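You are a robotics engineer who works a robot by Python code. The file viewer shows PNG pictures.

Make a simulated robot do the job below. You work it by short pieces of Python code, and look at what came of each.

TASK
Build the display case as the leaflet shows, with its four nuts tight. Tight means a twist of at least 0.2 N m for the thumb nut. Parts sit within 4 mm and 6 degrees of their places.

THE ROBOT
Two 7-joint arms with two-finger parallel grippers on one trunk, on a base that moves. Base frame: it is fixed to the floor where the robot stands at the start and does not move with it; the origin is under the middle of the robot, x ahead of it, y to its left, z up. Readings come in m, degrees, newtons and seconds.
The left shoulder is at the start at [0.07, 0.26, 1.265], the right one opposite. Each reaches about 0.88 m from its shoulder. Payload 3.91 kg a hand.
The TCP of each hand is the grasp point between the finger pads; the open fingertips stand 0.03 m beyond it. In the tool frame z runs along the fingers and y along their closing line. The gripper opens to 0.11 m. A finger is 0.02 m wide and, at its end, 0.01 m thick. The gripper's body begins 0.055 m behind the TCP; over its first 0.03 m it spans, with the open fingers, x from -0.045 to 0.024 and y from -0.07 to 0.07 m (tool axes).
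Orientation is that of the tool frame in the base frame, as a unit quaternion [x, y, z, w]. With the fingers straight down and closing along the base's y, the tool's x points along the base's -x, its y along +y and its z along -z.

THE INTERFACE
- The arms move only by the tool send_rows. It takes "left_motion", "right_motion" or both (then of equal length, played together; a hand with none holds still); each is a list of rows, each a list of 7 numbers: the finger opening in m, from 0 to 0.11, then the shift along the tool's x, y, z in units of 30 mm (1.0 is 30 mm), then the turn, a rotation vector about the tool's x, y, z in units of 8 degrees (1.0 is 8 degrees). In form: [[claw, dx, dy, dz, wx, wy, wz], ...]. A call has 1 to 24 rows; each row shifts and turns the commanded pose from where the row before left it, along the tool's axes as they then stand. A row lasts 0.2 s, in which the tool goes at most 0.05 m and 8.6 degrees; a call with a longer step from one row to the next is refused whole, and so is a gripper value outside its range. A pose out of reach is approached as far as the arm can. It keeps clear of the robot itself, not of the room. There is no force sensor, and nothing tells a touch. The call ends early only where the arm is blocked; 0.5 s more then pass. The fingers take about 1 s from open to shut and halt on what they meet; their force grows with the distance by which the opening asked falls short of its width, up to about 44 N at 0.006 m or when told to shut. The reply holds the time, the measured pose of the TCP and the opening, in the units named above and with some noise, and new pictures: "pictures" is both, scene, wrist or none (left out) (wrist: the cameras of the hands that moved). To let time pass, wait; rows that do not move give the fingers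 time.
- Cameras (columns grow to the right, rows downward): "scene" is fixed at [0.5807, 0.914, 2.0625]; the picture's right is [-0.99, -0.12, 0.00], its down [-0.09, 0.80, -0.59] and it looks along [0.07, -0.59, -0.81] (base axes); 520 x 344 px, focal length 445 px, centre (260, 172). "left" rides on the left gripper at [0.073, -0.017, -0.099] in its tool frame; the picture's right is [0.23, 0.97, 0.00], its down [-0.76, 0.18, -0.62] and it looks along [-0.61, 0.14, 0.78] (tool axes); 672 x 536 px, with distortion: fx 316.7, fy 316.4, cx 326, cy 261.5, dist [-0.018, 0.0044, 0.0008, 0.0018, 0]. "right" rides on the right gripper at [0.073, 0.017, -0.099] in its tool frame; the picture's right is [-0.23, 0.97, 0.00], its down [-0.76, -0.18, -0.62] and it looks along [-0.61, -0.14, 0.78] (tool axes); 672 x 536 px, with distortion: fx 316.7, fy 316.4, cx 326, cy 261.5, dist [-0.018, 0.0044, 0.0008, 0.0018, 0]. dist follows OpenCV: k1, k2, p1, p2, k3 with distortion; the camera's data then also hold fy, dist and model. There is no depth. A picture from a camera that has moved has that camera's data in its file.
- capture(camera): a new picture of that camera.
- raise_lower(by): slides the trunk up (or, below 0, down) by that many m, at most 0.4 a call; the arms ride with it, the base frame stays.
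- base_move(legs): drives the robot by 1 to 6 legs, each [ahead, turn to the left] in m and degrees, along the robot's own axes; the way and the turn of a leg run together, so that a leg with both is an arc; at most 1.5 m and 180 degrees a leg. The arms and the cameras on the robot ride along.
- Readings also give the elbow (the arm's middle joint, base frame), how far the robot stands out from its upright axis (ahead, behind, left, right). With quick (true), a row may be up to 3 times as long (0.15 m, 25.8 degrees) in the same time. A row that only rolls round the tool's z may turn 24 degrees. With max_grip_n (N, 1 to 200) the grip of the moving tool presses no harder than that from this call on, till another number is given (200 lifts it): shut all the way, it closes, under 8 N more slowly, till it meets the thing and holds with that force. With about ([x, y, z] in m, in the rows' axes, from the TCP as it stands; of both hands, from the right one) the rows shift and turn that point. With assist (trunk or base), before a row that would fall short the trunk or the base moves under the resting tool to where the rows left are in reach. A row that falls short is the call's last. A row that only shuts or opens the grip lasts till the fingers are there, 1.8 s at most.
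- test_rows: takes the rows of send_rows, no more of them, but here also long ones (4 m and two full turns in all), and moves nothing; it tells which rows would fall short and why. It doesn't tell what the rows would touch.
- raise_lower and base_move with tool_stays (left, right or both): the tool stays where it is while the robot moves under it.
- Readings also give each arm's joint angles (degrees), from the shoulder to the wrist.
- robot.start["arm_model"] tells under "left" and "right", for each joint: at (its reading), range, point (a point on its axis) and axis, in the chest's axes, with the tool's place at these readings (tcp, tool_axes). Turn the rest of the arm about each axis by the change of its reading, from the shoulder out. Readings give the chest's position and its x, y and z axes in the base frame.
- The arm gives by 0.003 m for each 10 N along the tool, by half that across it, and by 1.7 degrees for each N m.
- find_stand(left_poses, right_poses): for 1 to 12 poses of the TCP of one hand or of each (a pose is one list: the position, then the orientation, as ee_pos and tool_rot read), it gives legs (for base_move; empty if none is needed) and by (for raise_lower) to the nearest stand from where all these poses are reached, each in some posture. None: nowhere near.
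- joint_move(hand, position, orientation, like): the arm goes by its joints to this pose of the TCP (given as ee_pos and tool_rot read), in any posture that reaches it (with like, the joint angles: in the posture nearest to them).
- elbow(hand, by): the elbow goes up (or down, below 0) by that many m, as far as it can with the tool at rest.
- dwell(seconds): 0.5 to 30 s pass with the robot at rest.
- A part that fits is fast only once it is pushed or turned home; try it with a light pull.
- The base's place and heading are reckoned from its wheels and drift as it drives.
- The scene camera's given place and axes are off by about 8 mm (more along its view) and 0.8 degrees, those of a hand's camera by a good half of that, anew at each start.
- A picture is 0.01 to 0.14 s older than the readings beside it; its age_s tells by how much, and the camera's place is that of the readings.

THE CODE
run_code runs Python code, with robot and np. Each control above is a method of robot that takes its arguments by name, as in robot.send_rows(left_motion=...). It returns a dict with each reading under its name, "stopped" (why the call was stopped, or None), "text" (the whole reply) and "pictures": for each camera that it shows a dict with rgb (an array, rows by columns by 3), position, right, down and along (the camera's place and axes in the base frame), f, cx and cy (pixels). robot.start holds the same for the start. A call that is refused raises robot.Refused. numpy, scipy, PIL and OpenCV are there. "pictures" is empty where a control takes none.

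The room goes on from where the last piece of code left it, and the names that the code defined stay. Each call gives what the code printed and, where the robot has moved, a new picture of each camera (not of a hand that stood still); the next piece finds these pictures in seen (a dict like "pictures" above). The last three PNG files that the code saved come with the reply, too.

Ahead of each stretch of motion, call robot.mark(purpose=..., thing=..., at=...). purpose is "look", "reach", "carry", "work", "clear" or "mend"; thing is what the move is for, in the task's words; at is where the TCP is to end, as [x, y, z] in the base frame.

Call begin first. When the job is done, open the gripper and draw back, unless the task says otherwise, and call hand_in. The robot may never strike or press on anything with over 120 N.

Request:
begin()

```text
The code runs in /workdir/runs/start0.
time: 0.0
left_ee_pos: [0.3455, 0.176, 1.2003]
left_tool_rot: [0.0, 1.0, -0.001, 0.0]
left_grip_width: 0.1099
left_joint angles: [128.8, 30.2, -89.9, 138.6, -75.7, 36.6, -156.7]
left_elbow: [0.3368, 0.4244, 1.4789]
right_ee_pos: [0.2987, -0.1025, 1.1479]
right_tool_rot: [0.001, 1.0, -0.001, 0.001]
right_grip_width: 0.1096
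right_joint angles: [129.2, 14.1, -95.8, 143.8, -60.3, 25.1, -135.6]
right_elbow: [0.3625, -0.3236, 1.4978]
trunk travel left (down, up): [-0.775, 0.165]
robot x, y, heading: [0.0005, -0.001, 0.1]
stands out: [0.445, 0.284, 0.486, 0.397]
chest position: [-0.0002, -0.0016, 1.2662]
chest axes: [[1.0, 0.0, -0.0001], [0.0, 1.0, 0.0], [0.0001, 0.0, 1.0]]
at 0 s; pictures: scene, right, left
```

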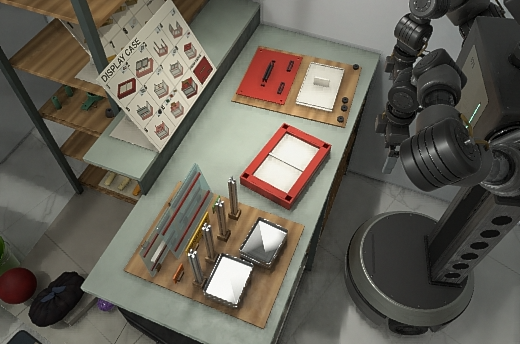

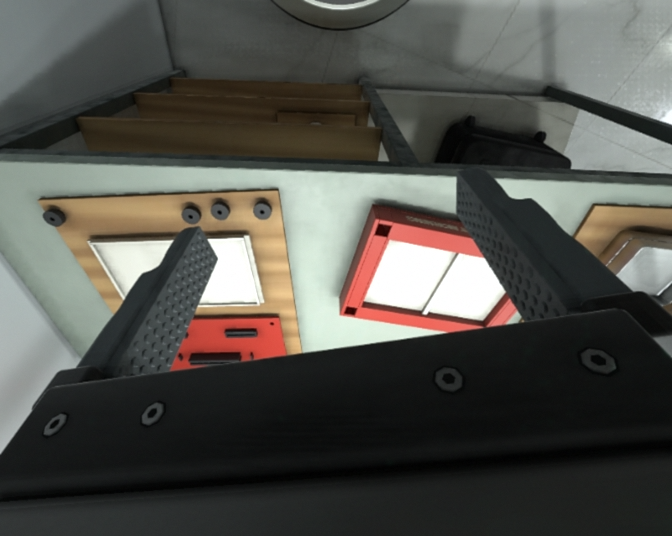

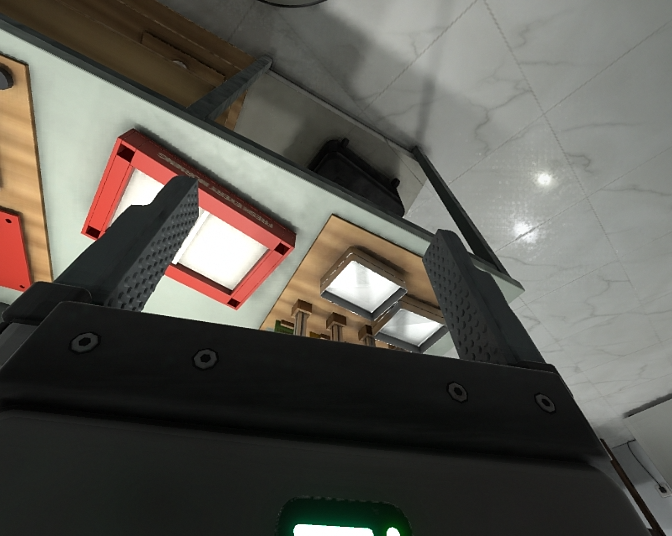

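```python
from PIL import Image
import cv2, os
print(os.getcwd())
s=robot.start
print({k:(v if k not in('pictures',) else list(v)) for k,v in s.items()})
def save(a,name,scale=1,box=None):
    im=Image.fromarray(np.asarray(a).astype(np.uint8))
    if box: im=im.crop(box)
    if scale!=1: im=im.resize((int(im.width*scale),int(im.height*scale)),Image.LANCZOS)
    im.save(name)
sc=s['pictures']['scene']['rgb']
save(sc,'a.png',3)
save(sc,'b.png',7,(80,0,230,160))
save(sc,'c.png',6,(110,150,320,340))
for k,p in s['pictures'].items(): print(k,{a:b for a,b in p.items() if a!='rgb'})
```

```text
/workdir/runs/start0
{'stopped': None, 'text': 'time: 0.0\nleft_ee_pos: [0.3455, 0.176, 1.2003]\nleft_tool_rot: [0.0, 1.0, -0.001, 0.0]\nleft_grip_width: 0.1099\nleft_joint angles: [128.8, 30.2, -89.9, 138.6, -75.7, 36.6, -156.7]\nleft_elbow: [0.3368, 0.4244, 1.4789]\nright_ee_pos: [0.2987, -0.1025, 1.1479]\nright_tool_rot: [0.001, 1.0, -0.001, 0.001]\nright_grip_width: 0.1096\nright_joint angles: [129.2, 14.1, -95.8, 143.8, -60.3, 25.1, -135.6]\nright_elbow: [0.3625, -0.3236, 1.4978]\ntrunk travel left (down, up): [-0.775, 0.165]\nrobot x, y, heading: [0.0005, -0.001, 0.1]\nstands out: [0.445, 0.284, 0.486, 0.397]\nchest position: [-0.0002, -0.0016, 1.2662]\nchest axes: [[1.0, 0.0, -0.0001], [0.0, 1.0, 0.0], [0.0001, 0.0, 1.0]]', 'time': 0.0, 'left_ee_pos': [0.3455, 0.176, 1.2003], 'left_tool_rot': [0.0, 1.0, -0.001, 0.0], 'left_grip_width': 0.1099, 'left_joint angles': [128.8, 30.2, -89.9, 138.6, -75.7, 36.6, -156.7], 'left_elbow': [0.3368, 0.4244, 1.4789], 'right_ee_pos': [0.2987, -0.1025, 1.1479], 'right_tool_rot': [0.001, 1.0, -0.001, 0.001], 'right_grip_width': 0.1096, 'right_joint angles': [129.2, 14.1, -95.8, 143.8, -60.3, 25.1, -135.6], 'right_elbow': [0.3625, -0.3236, 1.4978],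 'trunk travel left (down, up)': [-0.775, 0.165], 'robot x, y, heading': [0.0005, -0.001, 0.1], 'stands out': [0.445, 0.284, 0.486, 0.397], 'chest position': [-0.0002, -0.0016, 1.2662], 'chest axes': [[1.0, 0.0, -0.0001], [0.0, 1.0, 0.0], [0.0001, 0.0, 1.0]], 'pictures': ['scene', 'right', 'left'], 'arm_model': {'left': {'at': [128.8, 30.16, -89.86, 138.62, -75.74, 36.55, -156.74], 'range': [[-66.0, 170.0], [-23.0, 147.0], [-147.0, 147.0], [2.0, 144.0], [-84.0, 84.0], [-115.0, 115.0], [-172.0, 172.0]], 'point': [[0.0698, 0.1877, 0.0001], [0.0698, 0.2601, 0.0001], [0.1463, 0.3171, 0.0616], [0.3369, 0.4234, 0.215], [0.3023, 0.1934, 0.1877], [0.3447, 0.1752, 0.1254], [0.3447, 0.1751, 0.0704]], 'axis': [[0.0, -1.0, 0.0], [-0.6267, 0.0, 0.7793], [-0.6738, -0.5024, -0.5419], [0.6277, -0.0021, -0.7785], [-0.738, 0.3166, -0.5959], [0.3947, 0.9188, -0.0007], [-0.0001, 0.0008, 1.0]], 'slides': [False, False, False, False, False, False, False], 'tcp': [0.3447, 0.175, -0.0646], 'tool_axes': [[-1.0, -0.0002, -0.0001], [-0.0002, 1.0, -0.0008], [0.0001, -0.0008, -1.0]]}, 'right': {'at': [129.24, 14.15, -95.76, 143.81, -60.26, 25.1, -135.62], 'range': [[-66.0, 170.0], [-23.0, 147.0], [-147.0, 147.0], [2.0, 144.0], [-84.0, 84.0], [-115.0, 115.0], [-172.0, 172.0]], 'point': [[0.0698, -0.1879, 0.0001], [0.0698, -0.2602, 0.0001], [0.1551, -0.288, 0.0697], [0.3618, -0.3228, 0.2346], [0.2757, -0.1251, 0.1433], [0.2992, -0.1022, 0.073], [0.2992, -0.1022, 0.018]], 'axis': [[0.0, -1.0, 0.0], [0.6327, 0.0, -0.7744], [0.7509, -0.2444, 0.6135], [-0.6105, 0.0972, 0.786], [0.6466, 0.6344, 0.4237], [-0.7, 0.7141, -0.0009], [0.0003, -0.001, -1.0]], 'slides': [False, False, False, False, False, False, False], 'tcp': [0.2992, -0.1024, -0.117], 'tool_axes': [[-1.0, -0.0008, -0.0003], [-0.0008, 1.0, -0.001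], [0.0003, -0.001, -1.0]]}}}
scene {'position': array([0.5807, 0.914 , 2.0625]), 'right': array([-0.9931, -0.1173,  0.    ]), 'down': array([-0.0947,  0.8016, -0.5903]), 'along': array([ 0.0692, -0.5863, -0.8072]), 'f': 445.0, 'cx': 260.0, 'cy': 172.0, 'age_s': 0.02}
right {'position': array([ 0.2259, -0.0863,  1.2458]), 'right': array([ 0.2276,  0.9737, -0.0019]), 'down': array([ 0.7618, -0.1769,  0.6232]), 'along': array([ 0.6065, -0.1433, -0.782 ]), 'f': 316.7, 'cx': 326.0, 'cy': 261.5, 'fy': 316.4, 'dist': array([-0.018 ,  0.0044,  0.0008,  0.0018,  0.    ]), 'model': 'radial', 'age_s': 0.049}
left {'position': array([0.273 , 0.1578, 1.2991]), 'right': array([-0.2266,  0.974 , -0.0019]), 'down': array([0.7614, 0.1784, 0.6232]), 'along': array([ 0.6074,  0.1398, -0.782 ]), 'f': 316.7, 'cx': 326.0, 'cy': 261.5, 'fy': 316.4, 'dist': array([-0.018 ,  0.0044,  0.0008,  0.0018,  0.    ]), 'model': 'radial', 'age_s': 0.032}
at 0 s; pictures: a.png, b.png, c.png
```

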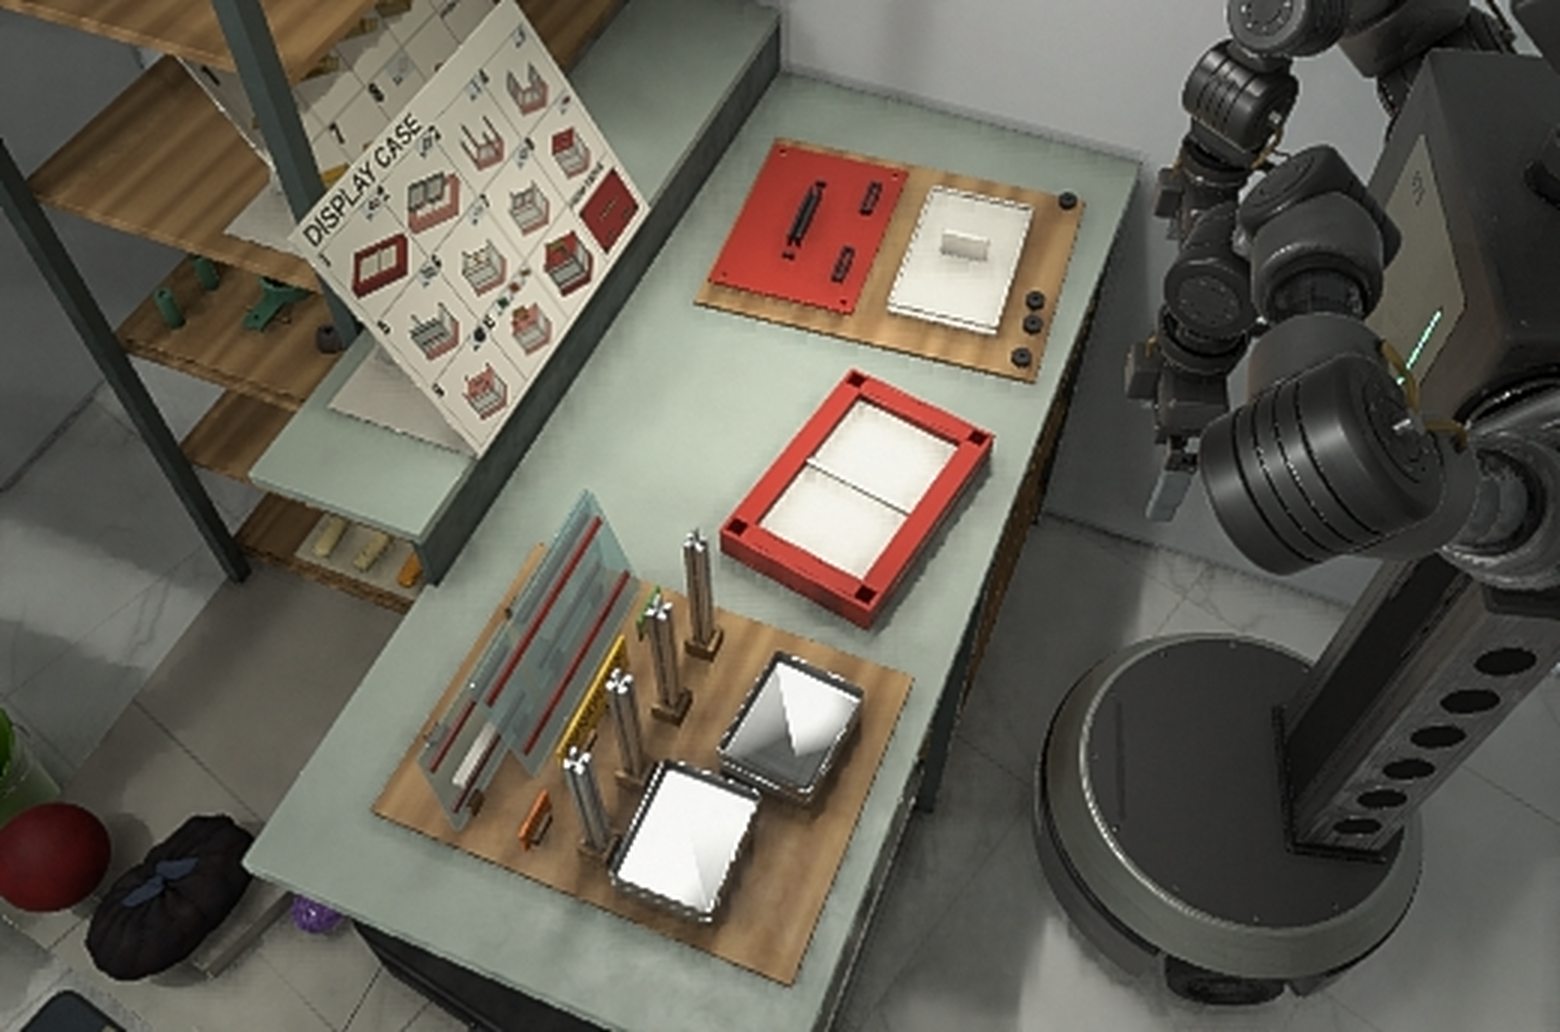

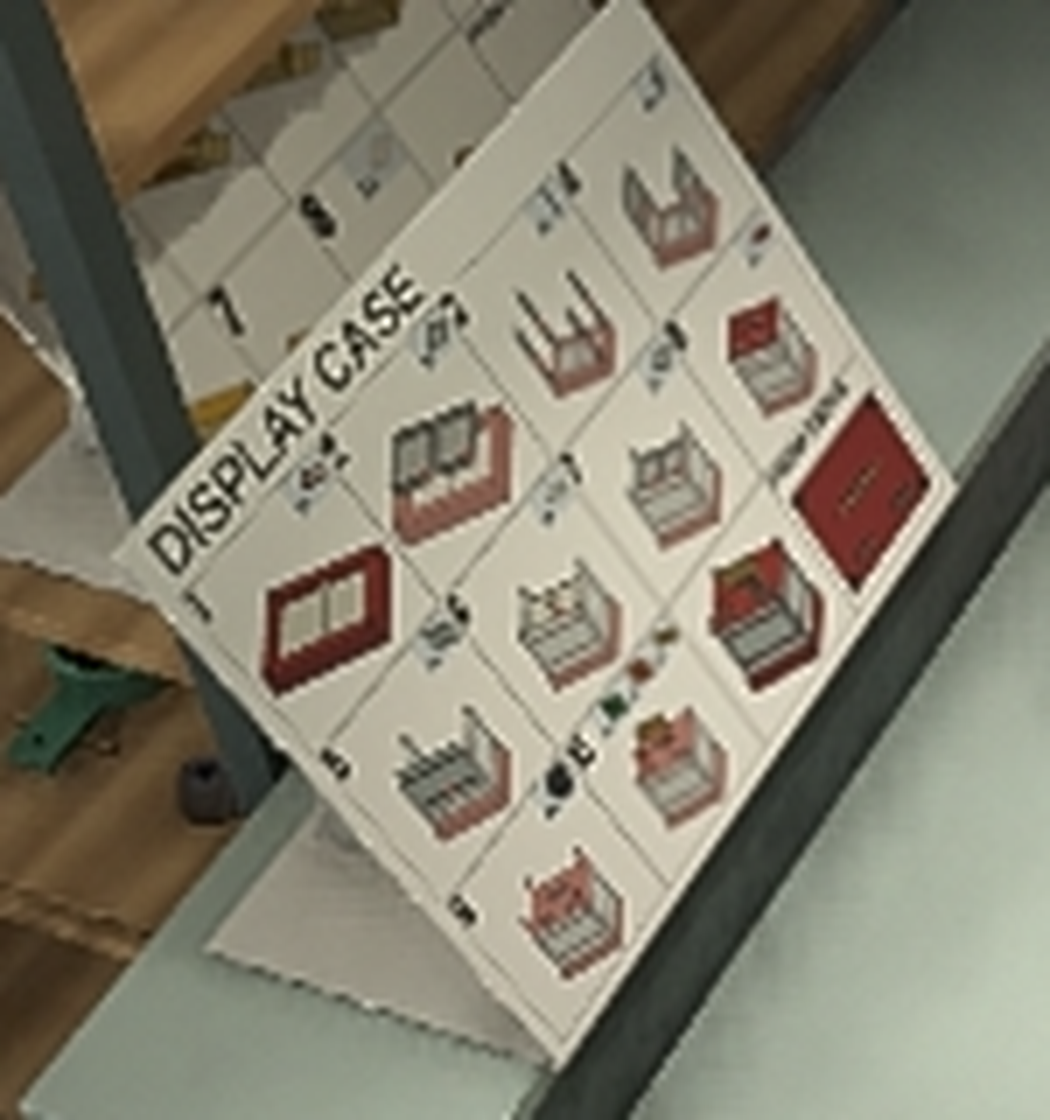

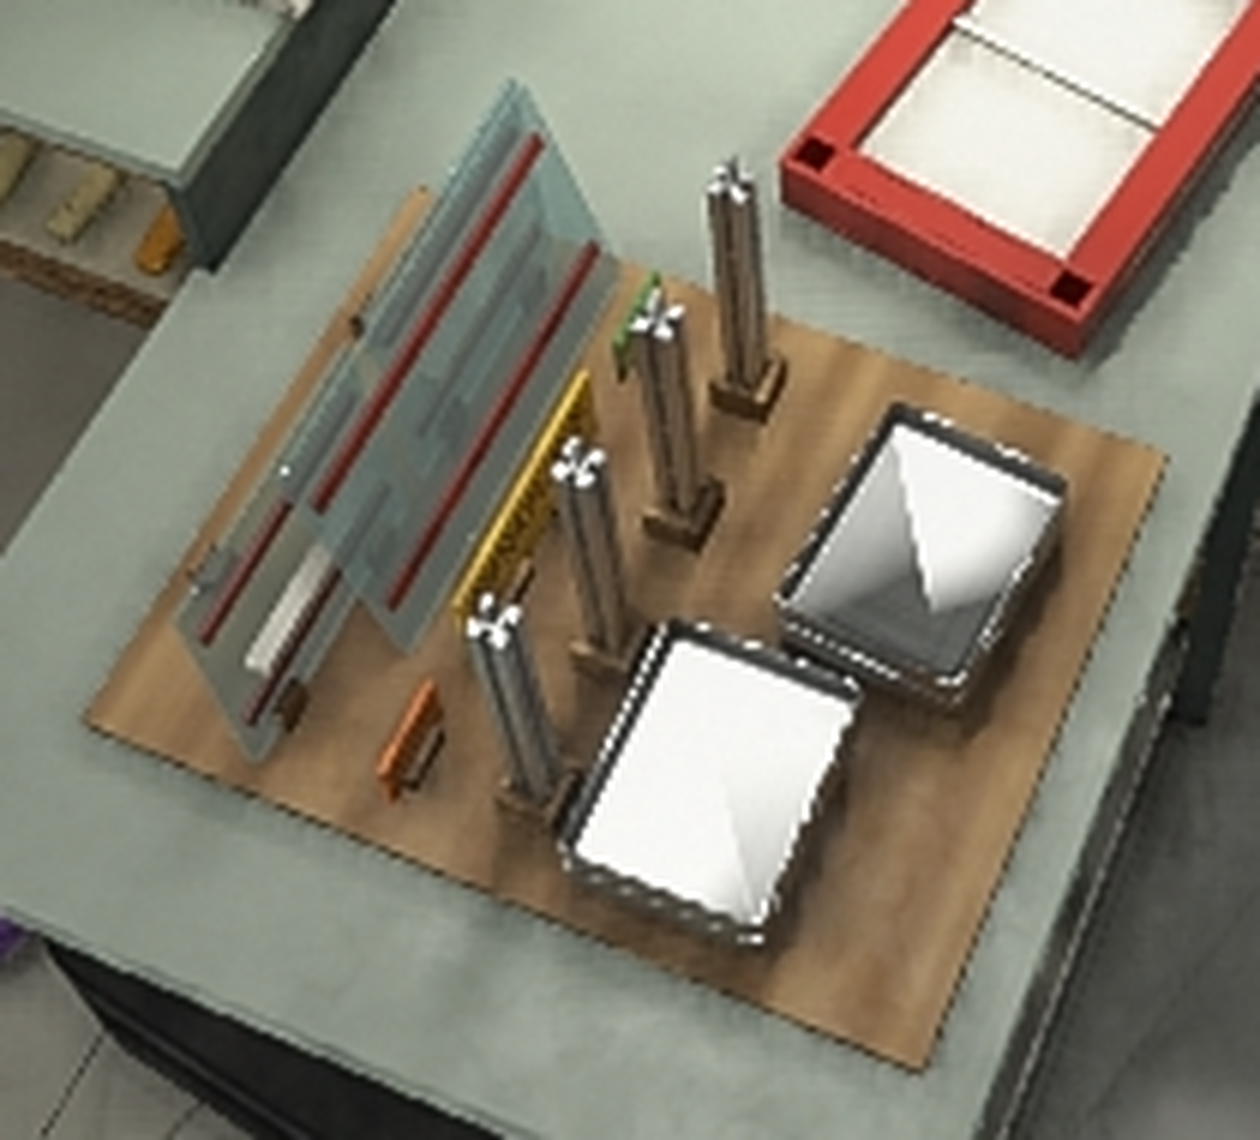

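```python
from scipy.spatial.transform import Rotation as Rot
import pickle, time
np.set_printoptions(precision=4,suppress=True,linewidth=150)
def Kd(p):
    K=np.array([[p['f'],0,p['cx']],[0,p.get('fy',p['f']),p['cy']],[0,0,1.]])
    return K,np.array(p.get('dist',np.zeros(5)),float)
def Rc(p): return np.array([p['right'],p['down'],p['along']],float).T
def ray(p,uv):
    K,d=Kd(p)
    n=cv2.undistortPoints(np.array(uv,float).reshape(-1,1,2),K,d).reshape(-1,2)
    v=np.c_[n,np.ones(len(n))]@Rc(p).T
    return v/np.linalg.norm(v,axis=1,keepdims=True)
def onz(p,uv,z):
    v=ray(p,uv);o=np.array(p['position'])
    return (o+v*((z-o[2])/v[:,2:3])).squeeze()
def proj(p,X):
    K,d=Kd(p)
    Xc=(np.array(X,float).reshape(-1,3)-p['position'])@Rc(p)
    return cv2.projectPoints(Xc,np.zeros(3),np.zeros(3),K,d)[0].reshape(-1,2)
def tri(*obs):
    A=np.zeros((3,3));b=np.zeros(3)
    for p,uv in obs:
        v=ray(p,uv)[0];M=np.eye(3)-np.outer(v,v);A+=M;b+=M@np.array(p['position'])
    X=np.linalg.solve(A,b)
    return X,[ (proj(p,X)[0]-uv).round(1) for p,uv in obs]
def avg(cam,n=6):
    ps=[robot.capture(camera=cam)['pictures'][cam] for i in range(n)]
    p=dict(ps[-1]);p['rgb']=np.mean([q['rgb'] for q in ps],0)
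    for k in('position','right','down','along'): p[k]=np.mean([q[k] for q in ps],0)
    return p
def zoom(p,box,name,scale=None,grid=True,gamma=1,pts=None,lines=None):
    from PIL import ImageDraw
    a=np.clip(p['rgb'],0,255).astype(np.float32)
    if gamma!=1: a=255*(a/255)**gamma
    x0,y0,x1,y1=[int(round(b)) for b in box]
    if scale is None: scale=max(1,int(min(1400/(x1-x0),1100/(y1-y0))))
    im=Image.fromarray(a.round().astype(np.uint8)).crop((x0,y0,x1,y1)).resize(((x1-x0)*scale,(y1-y0)*scale),Image.BICUBIC)
    d=ImageDraw.Draw(im)
    T=lambda u,v:((u-x0+.5)*scale,(v-y0+.5)*scale)
    if grid:
        st=10 if scale>=5 else (20 if scale>=3 else 50)
        for u in range((x0//st+1)*st,x1,st):
            x=T(u,0)[0];d.line([(x,0),(x,10)],fill=(255,255,0));d.text((x+2,10),str(u),fill=(255,255,0))
            for v in range((y0//st+1)*st,y1,st):
                y=T(0,v)[1];d.rectangle([x-1,y-1,x,y],fill=(0,255,255))
        for v in range((y0//st+1)*st,y1,st):
            y=T(0,v)[1];d.line([(0,y),(10,y)],fill=(255,255,0));d.text((12,y-5),str(v),fill=(255,255,0))
    if pts is not None:
        for u,v in np.array(pts).reshape(-1,2):
            x,y=T(u,v);d.ellipse([x-3,y-3,x+3,y+3],outline=(255,0,255))
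    if lines is not None:
        for L in lines:
            d.line([T(u,v) for u,v in L],fill=(0,255,0),width=1)
    im.save(name)
r=robot.capture(camera='scene');print(r['text'],r.keys())
S0=avg('scene',10);L0=avg('left');R0=avg('right')
zoom(S0,(220,30,380,220),'a.png')
zoom(R0,(20,170,350,380),'b.png')
zoom(L0,(0,100,480,380),'c.png')
```

```text
taken dict_keys(['stopped', 'text', 'taken', 'pictures'])
at 0 s; pictures: a.png, b.png, c.png
```

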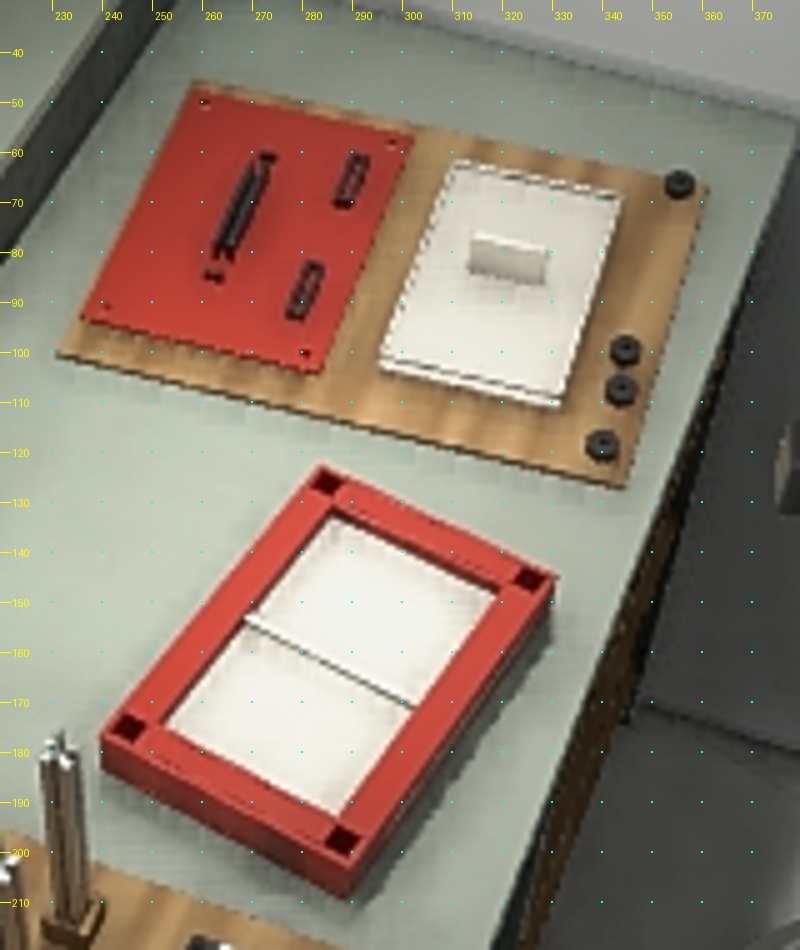

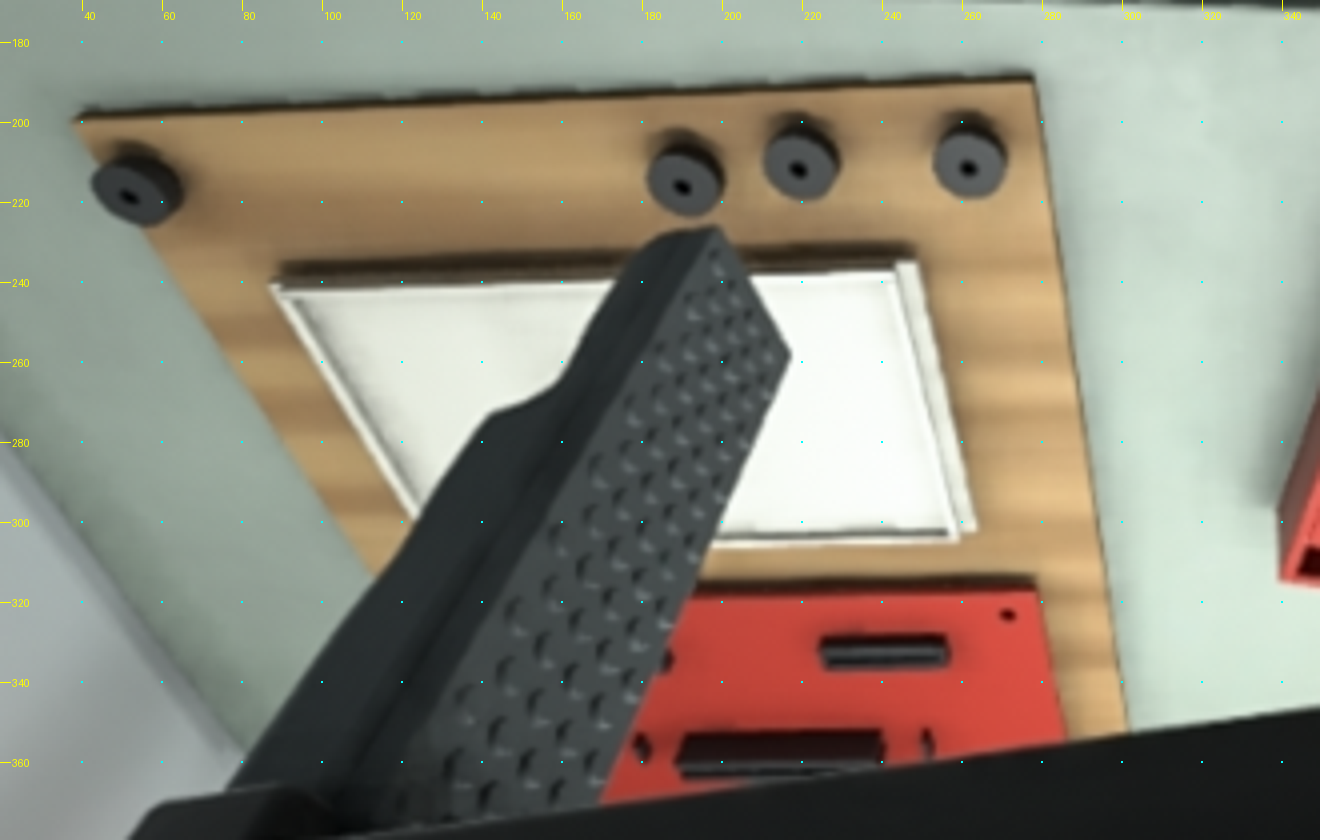

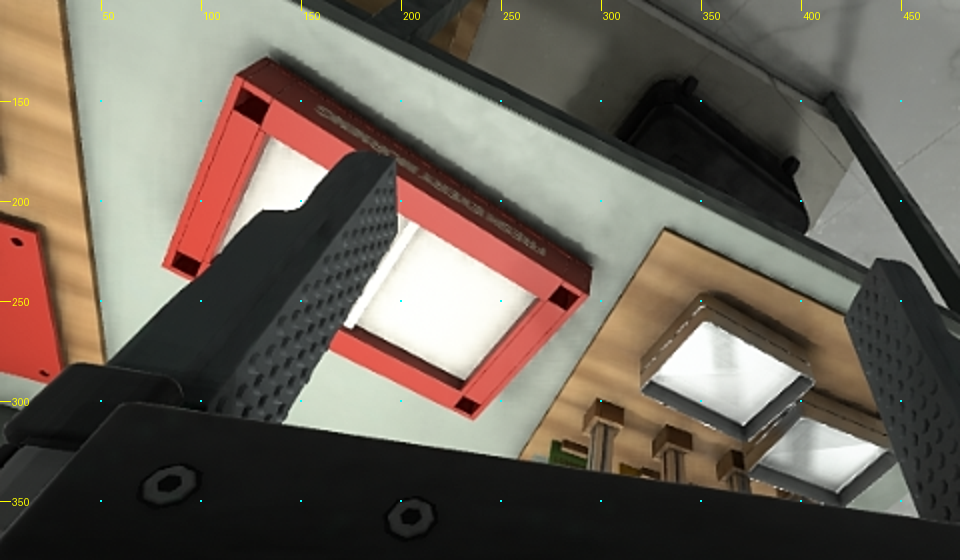

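```python
for a,b in [((325.2,145.3),(124,151.5)),((288,197.3),(281,248)),((245.5,175),(233,302)),((285,126),(93,232))]:
    print(tri((S0,a),(L0,b)))
for a,b in [((355.3,66),(51.5,218.5)),((344.6,99),(190,216)),((343.7,107),(219,211.7)),((340.2,118),(261.5,211.3)),((344.5,127),(278,190)),((280.8,100.3),(271.5,323))]:
    print(tri((S0,a),(R0,b)))
print(tri((L0,(124,151.5)),(R0,(383,230))),tri((L0,(93,232)),(R0,(350,311))))
zoom(S0,(90,0,230,160),'a.png')
zoom(S0,(110,150,320,340),'b.png')
zoom(R0,(320,180,672,350),'c.png')
```

```text
(array([ 0.4726, -0.0702,  0.8922]), [array([0.3, 0.9]), array([-2.4,  1. ])])
(array([0.5812, 0.153 , 0.8916]), [array([0.4, 0.6]), array([-1.2,  0.9])])
(array([0.7253, 0.0832, 0.8905]), [array([0.3, 0.8]), array([-1.3,  0.8])])
(array([ 0.6162, -0.1387,  0.8936]), [array([0.1, 1.2]), array([-3.2,  1.1])])
(array([ 0.3622, -0.531 ,  0.8568]), [array([-0.,  1.]), array([-2.8,  1.7])])
(array([ 0.4034, -0.3267,  0.8653]), [array([0.5, 1.3]), array([-2.1,  3.1])])
(array([ 0.4063, -0.2834,  0.8663]), [array([0.6, 1.2]), array([-1.9,  3.2])])
(array([ 0.4185, -0.2251,  0.8678]), [array([0.7, 1.2]), array([-1.7,  3.2])])
(array([ 0.4001, -0.1968,  0.8531]), [array([0.8, 1.1]), array([-1.5,  3.4])])
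(array([ 0.6428, -0.2903,  0.866 ]), [array([0.3, 1.3]), array([-1.7,  2.4])])
(array([ 0.4685, -0.066 ,  0.8915]), [array([ 0.7, -1.6]), array([-0.1,  1.8])]) (array([ 0.6178, -0.1378,  0.8862]), [array([ 0.4, -0.6]), array([-0.1,  0.7])])
at 0 s; pictures: a.png, b.png, c.png
```

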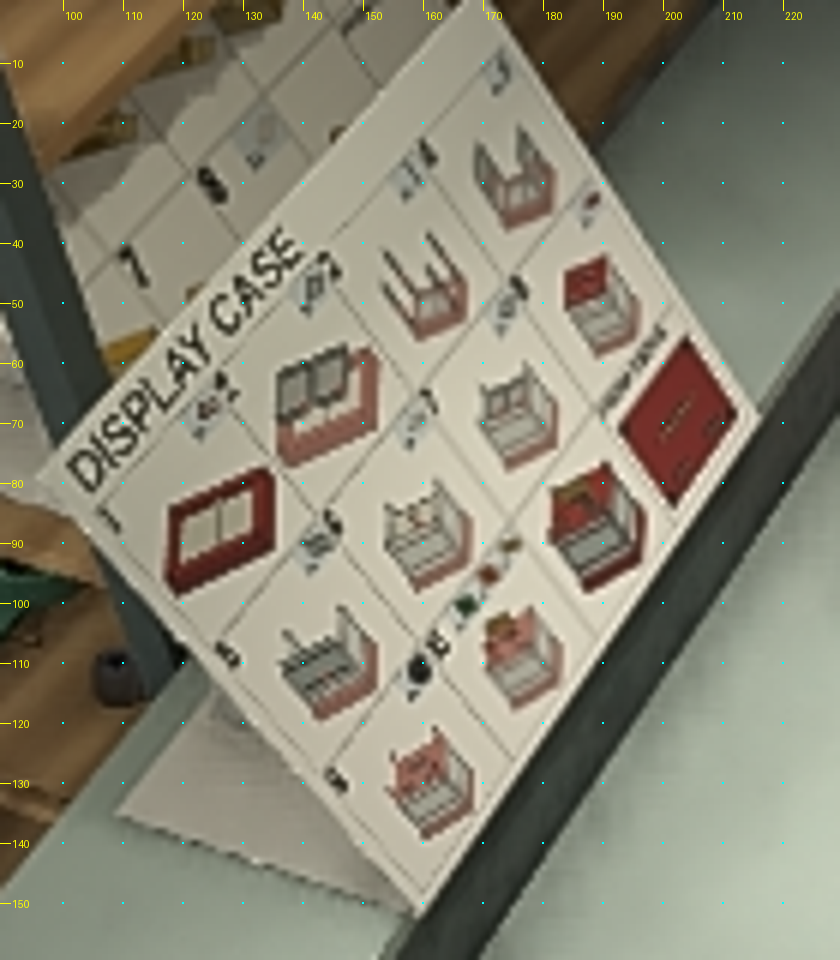

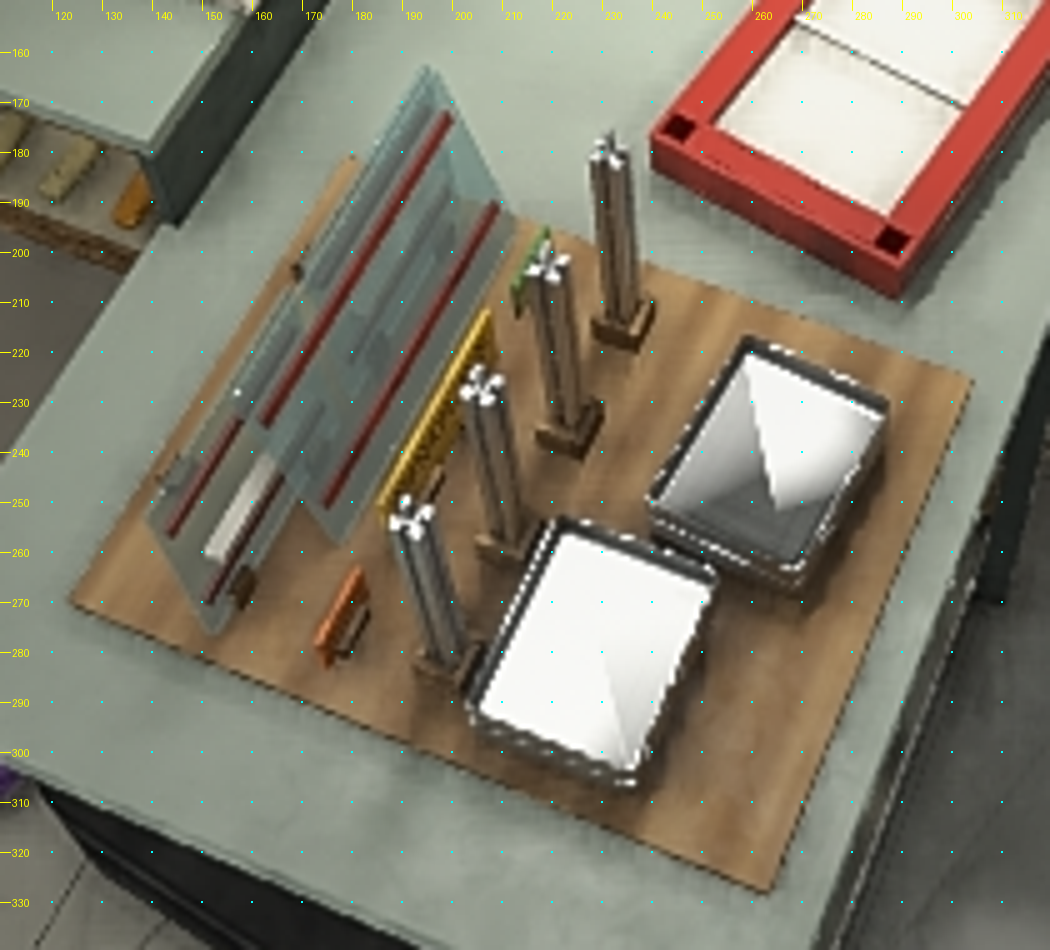

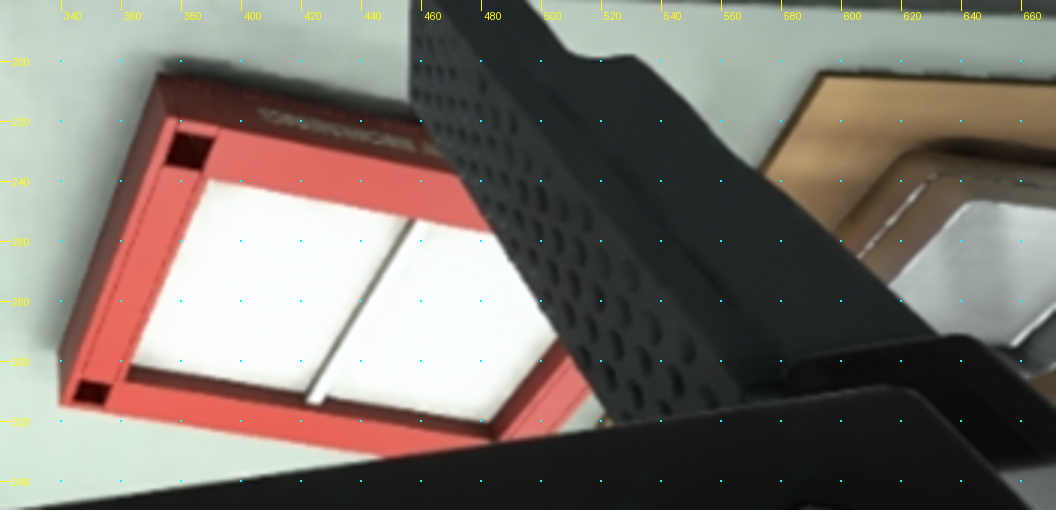

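```python
from scipy.optimize import least_squares
print('shelf foot',onz(S0,(144.5,195),0.85), 'table corners',onz(S0,[(82,289),(380,54),(261,24)],0.85))
foot=onz(S0,(144.5,195),0.85)
for z in (0.9,0.93,0.95,0.97,1.0): print(z,onz(S0,[(141,180),(159,152),(216,68)],z))
# leaflet rectangle
uv=np.array([(159.3,152),(216,68),(169.5,-3.5),(95.5,79)])
def rect(x,z):
    o=np.array([x[0],x[1],z]);a=np.array([np.sin(x[2]),-np.cos(x[2]),0]);n=np.array([np.cos(x[2]),np.sin(x[2]),0])
    u=np.cos(x[3])*np.array([0,0,1.])+np.sin(x[3])*n
    return np.array([o,o+a*x[4],o+a*x[4]+u*x[5],o+u*x[5]])
for z in(0.95,1.0):
    f=least_squares(lambda x:(proj(S0,rect(x,z))-uv).ravel(),[1,0,0,.3,.5,.4]);print(f.x,f.cost,rect(f.x,z))
print('posts feet',onz(S0,[(234,214),(223,235),(211,257),(199,281)],0.87))
print('trays',onz(S0,[(259,217),(287,231),(269,263),(239,250),(221,253),(253,264),(236,303),(203,291)],0.88))
print('board',onz(S0,[(304,225),(263,328),(123,270),(180,181)],0.855))
def topview(p,z,xr,yr,name,res=0.001):
    xs=np.arange(xr[1],xr[0],-res);ys=np.arange(yr[1],yr[0],-res)
    X,Y=np.meshgrid(xs,ys,indexing='ij')
    uv=proj(p,np.c_[X.ravel(),Y.ravel(),np.full(X.size,z)]).reshape(*X.shape,2).astype(np.float32)
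    im=cv2.remap(np.clip(p['rgb'],0,255).astype(np.uint8),uv[...,0],uv[...,1],cv2.INTER_CUBIC)
    if name: Image.fromarray(im).save(name)
    return im
topview(S0,0.86,(0.3,1.3),(-0.7,0.8),'a.png')
```

```text
shelf foot [1.0469 0.1694 0.85  ] table corners [[ 1.137   0.5     0.85  ]
 [ 0.2574 -0.6336  0.85  ]
 [ 0.7761 -0.7794  0.85  ]]
0.9 [[ 1.0541  0.1457  0.9   ]
 [ 1.0257  0.0269  0.9   ]
 [ 0.9099 -0.4097  0.9   ]]
0.93 [[ 1.0419  0.1655  0.93  ]
 [ 1.0142  0.0498  0.93  ]
 [ 0.9014 -0.3755  0.93  ]]
0.95 [[ 1.0338  0.1787  0.95  ]
 [ 1.0066  0.0651  0.95  ]
 [ 0.8958 -0.3528  0.95  ]]
0.97 [[ 1.0256  0.1919  0.97  ]
 [ 0.9989  0.0803  0.97  ]
 [ 0.8901 -0.33    0.97  ]]
1.0 [[ 1.0134  0.2118  1.    ]
 [ 0.9874  0.1032  1.    ]
 [ 0.8816 -0.2958  1.    ]]
[ 1.0059  0.0653 -0.2579  0.5207  0.4326  0.2989] 0.0184622315013892 [[ 1.0059  0.0653  0.95  ]
 [ 0.8956 -0.353   0.95  ]
 [ 1.0393 -0.3909  1.2093]
 [ 1.1497  0.0274  1.2093]]
[ 0.9868  0.1035 -0.2579  0.5207  0.4132  0.2854] 0.018462231501390786 [[ 0.9868  0.1035  1.    ]
 [ 0.8814 -0.296   1.    ]
 [ 1.0187 -0.3323  1.2476]
 [ 1.1241  0.0672  1.2476]]
posts feet [[0.7442 0.2178 0.87  ]
 [0.7659 0.2941 0.87  ]
 [0.7887 0.3692 0.87  ]
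 [0.8089 0.4456 0.87  ]]
trays [[0.6651 0.2252 0.88  ]
 [0.5759 0.2634 0.88  ]
 [0.6186 0.3727 0.88  ]
 [0.7099 0.3423 0.88  ]
 [0.7604 0.3579 0.88  ]
 [0.6637 0.3811 0.88  ]
 [0.6951 0.4993 0.88  ]
 [0.7903 0.4767 0.88  ]]
board [[0.5253 0.2226 0.855 ]
 [0.6156 0.5496 0.855 ]
 [1.0369 0.4326 0.855 ]
 [0.9431 0.1047 0.855 ]]
at 0 s; pictures: a.png
```

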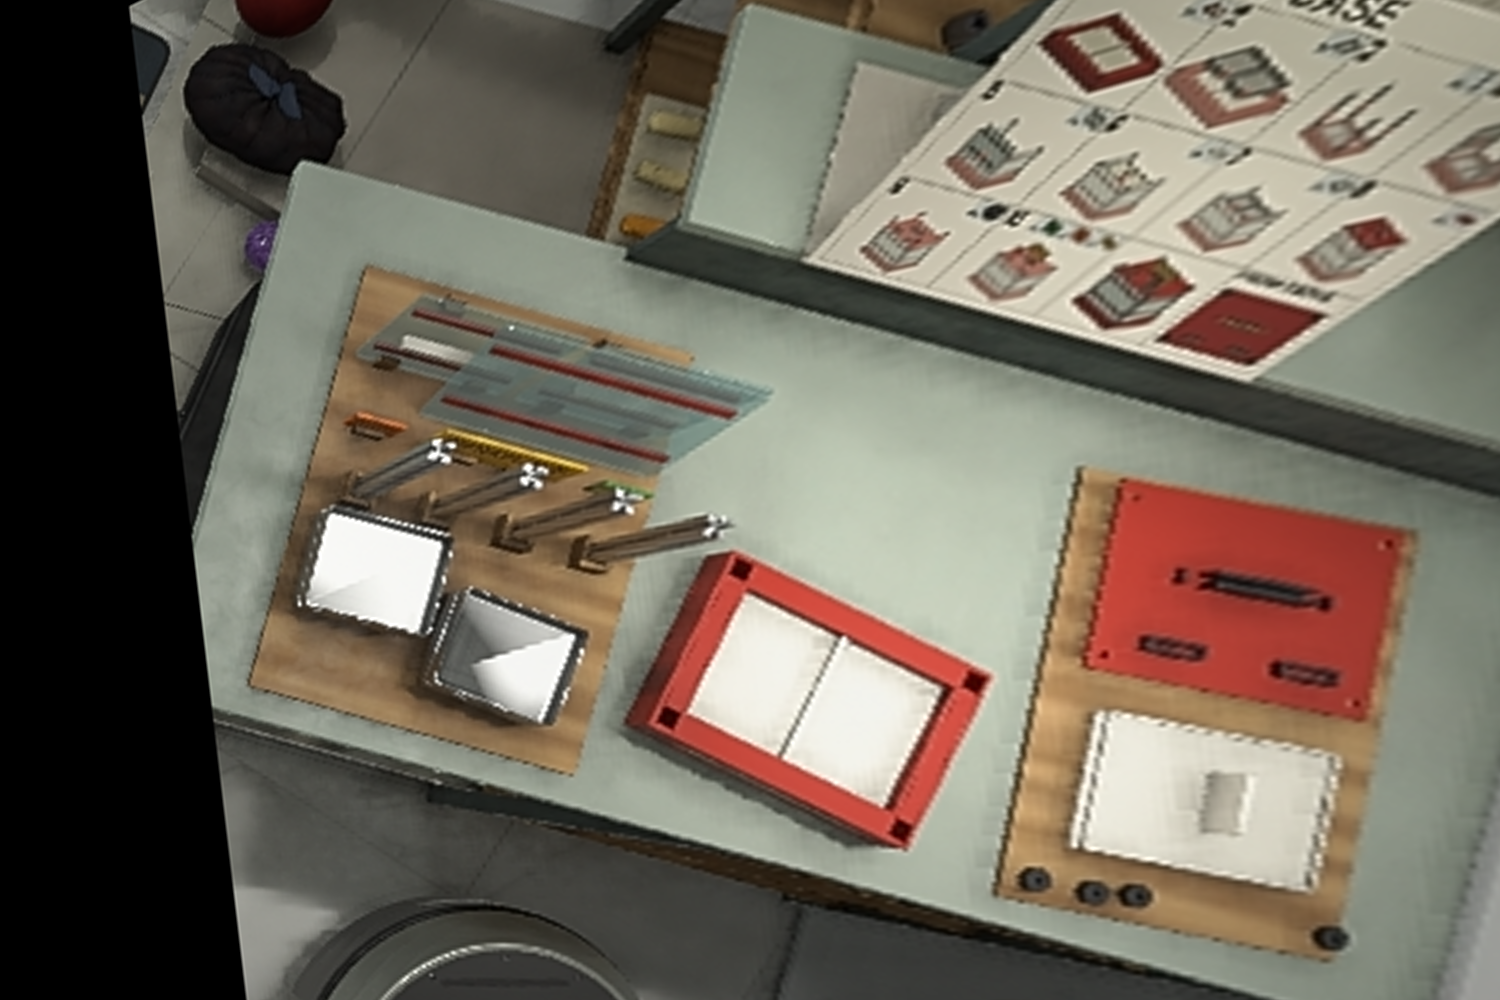

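```python
AM=robot.start['arm_model']
def fk(hand,q,allp=False):
    m=AM[hand];R=np.eye(3);t=np.zeros(3);P=[]
    for i in range(7):
        p=np.array(m['point'][i]);a=np.array(m['axis'][i]);a=a/np.linalg.norm(a)
        P.append(R@p+t)
        Ri=Rot.from_rotvec(a*np.radians(q[i]-m['at'][i])).as_matrix()
        t=t+R@(p-Ri@p);R=R@Ri
    T=R@np.array(m['tcp'])+t;A=R@np.array(m['tool_axes']).T
    return (T,A,np.array(P)) if allp else (T,A)
for e in (2,10,20,30,45,60,90,144):
    q=list(AM['left']['at']);q[3]=e
    T,A,P=fk('left',q,True);print(e,np.linalg.norm(P[5]-P[1]),np.linalg.norm(T-P[5]))
def Rdown(yaw,pitch=0,roll=0):
    # yaw 0: closing along base y, camera on the robot's side. pitch: fingers swing forward(-tool x). roll: about tool x
    R0_=np.array([[-1,0,0],[0,1,0],[0,0,-1.]])
    return Rot.from_euler('z',yaw,degrees=True).as_matrix()@Rot.from_euler('y',-pitch,degrees=True).as_matrix()@Rot.from_euler('x',roll,degrees=True).as_matrix()@R0_
def pose(p,R): return list(map(float,p))+list(map(float,Rot.from_matrix(R).as_quat()))
Lp=[pose((0.97,0.38,1.0),Rdown(-105)),pose((0.95,0.25,1.0),Rdown(-105)),pose((0.55,-0.105,1.05),Rdown(-26)),pose((0.81,0.445,1.0),Rdown(-15)),pose((0.47,-0.07,1.05),Rdown(-26))]
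Rp=[pose((0.73,-0.44,0.88),Rdown(-105)),pose((0.36,-0.53,0.87),Rdown(-15)),pose((0.725,0.083,1.07),Rdown(-26))]
for a,b in((Lp,Rp),(Lp,None)):
    try:
        print(robot.find_stand(left_poses=a,right_poses=b)['text'] if b else robot.find_stand(left_poses=a)['text'])
    except Exception as e: print(e)
```

```text
2 0.6350749702421855 0.19000010526312877
10 0.637173743334537 0.19000010526312874
20 0.6356656504191985 0.19000010526312872
30 0.6295812803860245 0.1900001052631287
45 0.6120034926905823 0.19000010526312874
60 0.5846153358019497 0.1900001052631287
90 0.5029013880744437 0.19000010526312874
144 0.29082149828185166 0.19000010526312877
legs: None
by: None
legs: [[0.0, 56.3], [0.2704, 0.0], [0.0, -116.3]]
by: 0.0
at 0 s; pictures: scene
```

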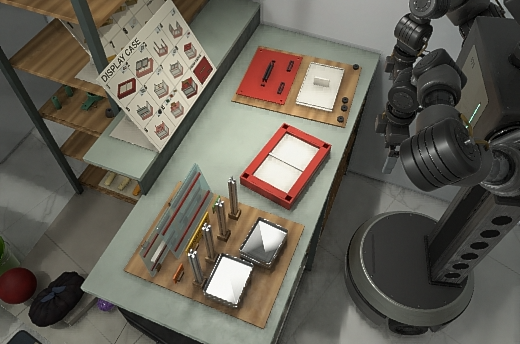

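```python
nT=np.array([np.cos(np.radians(-15)),np.sin(np.radians(-15)),0]);tT=np.array([-nT[1],nT[0],0])
dt=lambda P:np.array(P).reshape(-1,3)@np.array([nT,tT,[0,0,1]]).T
print('edge',dt(onz(S0,[(272.5,339),(319,216),(360,107),(380,54)],0.85)))
print('leg foot',dt(onz(S0,[(310,270),(347,174)],0.0)))
print('edge R',dt(onz(R0,[(20,160),(300,169),(660,184)],0.85)), dt(onz(R0,[(362,80),(180,72),(550,90)],0.0)))
print('panes bottom',dt(onz(S0,[(178,259),(212,193),(152,277),(145,245),(169,203),(175,282),(186,253),(213,213)],0.86)))
for z in(1.0,1.02,1.04,1.06): print(z,dt(onz(S0,[(195,162.5),(138.5,253),(231.5,180),(192,253)],z)))
print('posts',dt(onz(S0,[(234,214),(199,281)],0.87)))
print('right board',dt(onz(S0,[(268,71),(321,81),(355.3,66),(340,118)],0.88)))
```

```text
edge [[ 0.419   0.7062  0.85  ]
 [ 0.4166  0.3     0.85  ]
 [ 0.4143 -0.2133  0.85  ]
 [ 0.4126 -0.5454  0.85  ]]
leg foot [[ 0.4308  0.0981  0.    ]
 [ 0.4151 -0.5393  0.    ]]
edge R [[ 0.4008 -0.4173  0.85  ]
 [ 0.4032 -0.0543  0.85  ]
 [ 0.4067  0.4288  0.85  ]] [[ 0.4236  0.1028  0.    ]
 [ 0.4167 -0.5243  0.    ]
 [ 0.4305  0.7688  0.    ]]
panes bottom [[0.7562 0.5984 0.86  ]
 [0.7631 0.3519 0.86  ]
 [0.7989 0.6754 0.86  ]
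 [0.8692 0.5946 0.86  ]
 [0.8739 0.4372 0.86  ]
 [0.7308 0.6643 0.86  ]
 [0.7433 0.5725 0.86  ]
 [0.7279 0.4187 0.86  ]]
1.0 [[0.8066 0.3508 1.    ]
 [0.8097 0.6721 1.    ]
 [0.6787 0.369  1.    ]
 [0.68   0.6204 1.    ]]
1.02 [[0.7975 0.3636 1.02  ]
 [0.8005 0.6789 1.02  ]
 [0.672  0.3815 1.02  ]
 [0.6733 0.6281 1.02  ]]
1.04 [[0.7884 0.3765 1.04  ]
 [0.7914 0.6857 1.04  ]
 [0.6653 0.394  1.04  ]
 [0.6666 0.6359 1.04  ]]
1.06 [[0.7794 0.3893 1.06  ]
 [0.7823 0.6925 1.06  ]
 [0.6586 0.4065 1.06  ]
 [0.6599 0.6437 1.06  ]]
posts [[0.6624 0.403  0.87  ]
 [0.666  0.6397 0.87  ]]
right board [[ 0.7981 -0.2407  0.88  ]
 [ 0.5868 -0.2631  0.88  ]
 [ 0.4855 -0.3972  0.88  ]
 [ 0.4656 -0.1018  0.88  ]]
at 0 s; pictures: none, as the robot has not moved
```

```python
def show(r):
    print({k:r[k] for k in r if k not in('text','pictures','arm_model') and not k.startswith('chest axes')})
xy=0.09*nT+0.25*tT
a=np.degrees(np.arctan2(xy[1],xy[0]));d=np.hypot(*xy[:2])
robot.mark(purpose='reach',thing='display case parts on the bench',at=[0.62,0.15,1.2])
r=robot.base_move(legs=[[0,float(a)],[float(d),0],[0,float(-35-a)]])
show(r);LAST=r
```

```text
{'stopped': None, 'time': 8.5, 'left_ee_pos': [0.5286, 0.1592, 1.2004], 'left_tool_rot': [0.299, 0.954, -0.001, -0.001], 'left_grip_width': 0.1099, 'left_joint angles': [128.7, 30.2, -89.8, 138.5, -75.9, 36.6, -156.9], 'left_elbow': [0.6654, 0.3679, 1.4787], 'right_ee_pos': [0.3325, -0.0431, 1.1473], 'right_tool_rot': [0.299, 0.954, -0.001, 0.0], 'right_grip_width': 0.1096, 'right_joint angles': [129.2, 14.2, -95.8, 143.8, -60.2, 25.1, -135.6], 'right_elbow': [0.2566, -0.259, 1.4981], 'trunk travel left (down, up)': [-0.775, 0.165], 'robot x, y, heading': [0.1476, 0.2106, -34.6], 'stands out': [0.445, 0.284, 0.487, 0.397], 'chest position':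 [0.145, 0.2124, 1.2648]}
at 8 s; pictures: scene, right, left
```

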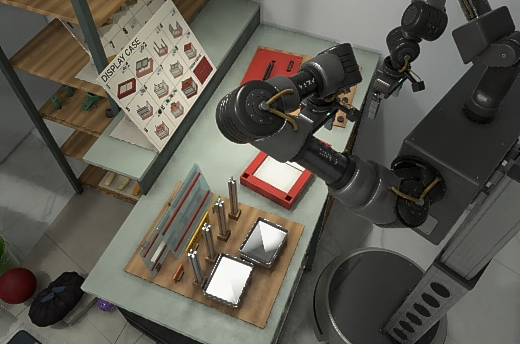

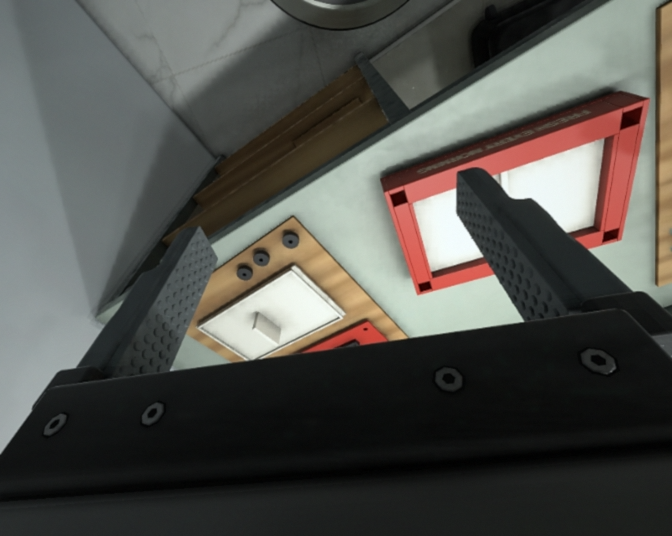

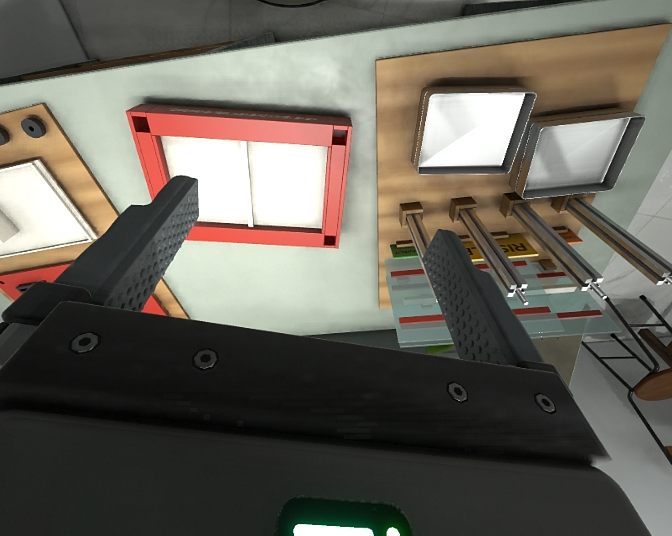

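```python
VIEWS={}
def quatR(q): return Rot.from_quat(q).as_matrix()
def meas(r,h): return np.array(r[h+'_ee_pos']),quatR(r[h+'_tool_rot'])
def snap(name,cam='left',n=6):
    p=avg(cam,n);p['cam']=cam;VIEWS[name]=p;return p
L1=snap('L1');R1=snap('R1','right');S1=snap('S1','scene')
zoom(L1,(370,60,672,370),'a.png')
zoom(L1,(110,90,370,260),'b.png')
zoom(R1,(170,200,420,370),'c.png')
print({a:b for a,b in L1.items() if a!='rgb'})
for i in range(4):
    p=robot.capture(camera='left')['pictures']['left'];print(p['position'],p['along'],p['right'])
```

```text
{'position': array([0.4577, 0.1852, 1.2997]), 'right': array([0.3702, 0.9289, 0.0006]), 'down': array([ 0.7267, -0.2899,  0.6227]), 'along': array([ 0.5787, -0.2301, -0.7823]), 'f': 316.7, 'cx': 326.0, 'cy': 261.5, 'fy': 316.4, 'dist': array([-0.018 ,  0.0044,  0.0008,  0.0018,  0.    ]), 'model': 'radial', 'age_s': 0.025, 'cam': 'left'}
[0.4577 0.1852 1.2997] [ 0.5787 -0.2301 -0.7823] [0.3702 0.9289 0.0006]
[0.4577 0.1852 1.2997] [ 0.5787 -0.2301 -0.7823] [0.3702 0.9289 0.0006]
[0.4577 0.1852 1.2997] [ 0.5787 -0.2301 -0.7823] [0.3702 0.9289 0.0006]
[0.4577 0.1852 1.2997] [ 0.5787 -0.2301 -0.7823] [0.3702 0.9289 0.0006]
at 8 s; pictures: a.png, b.png, c.png
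```

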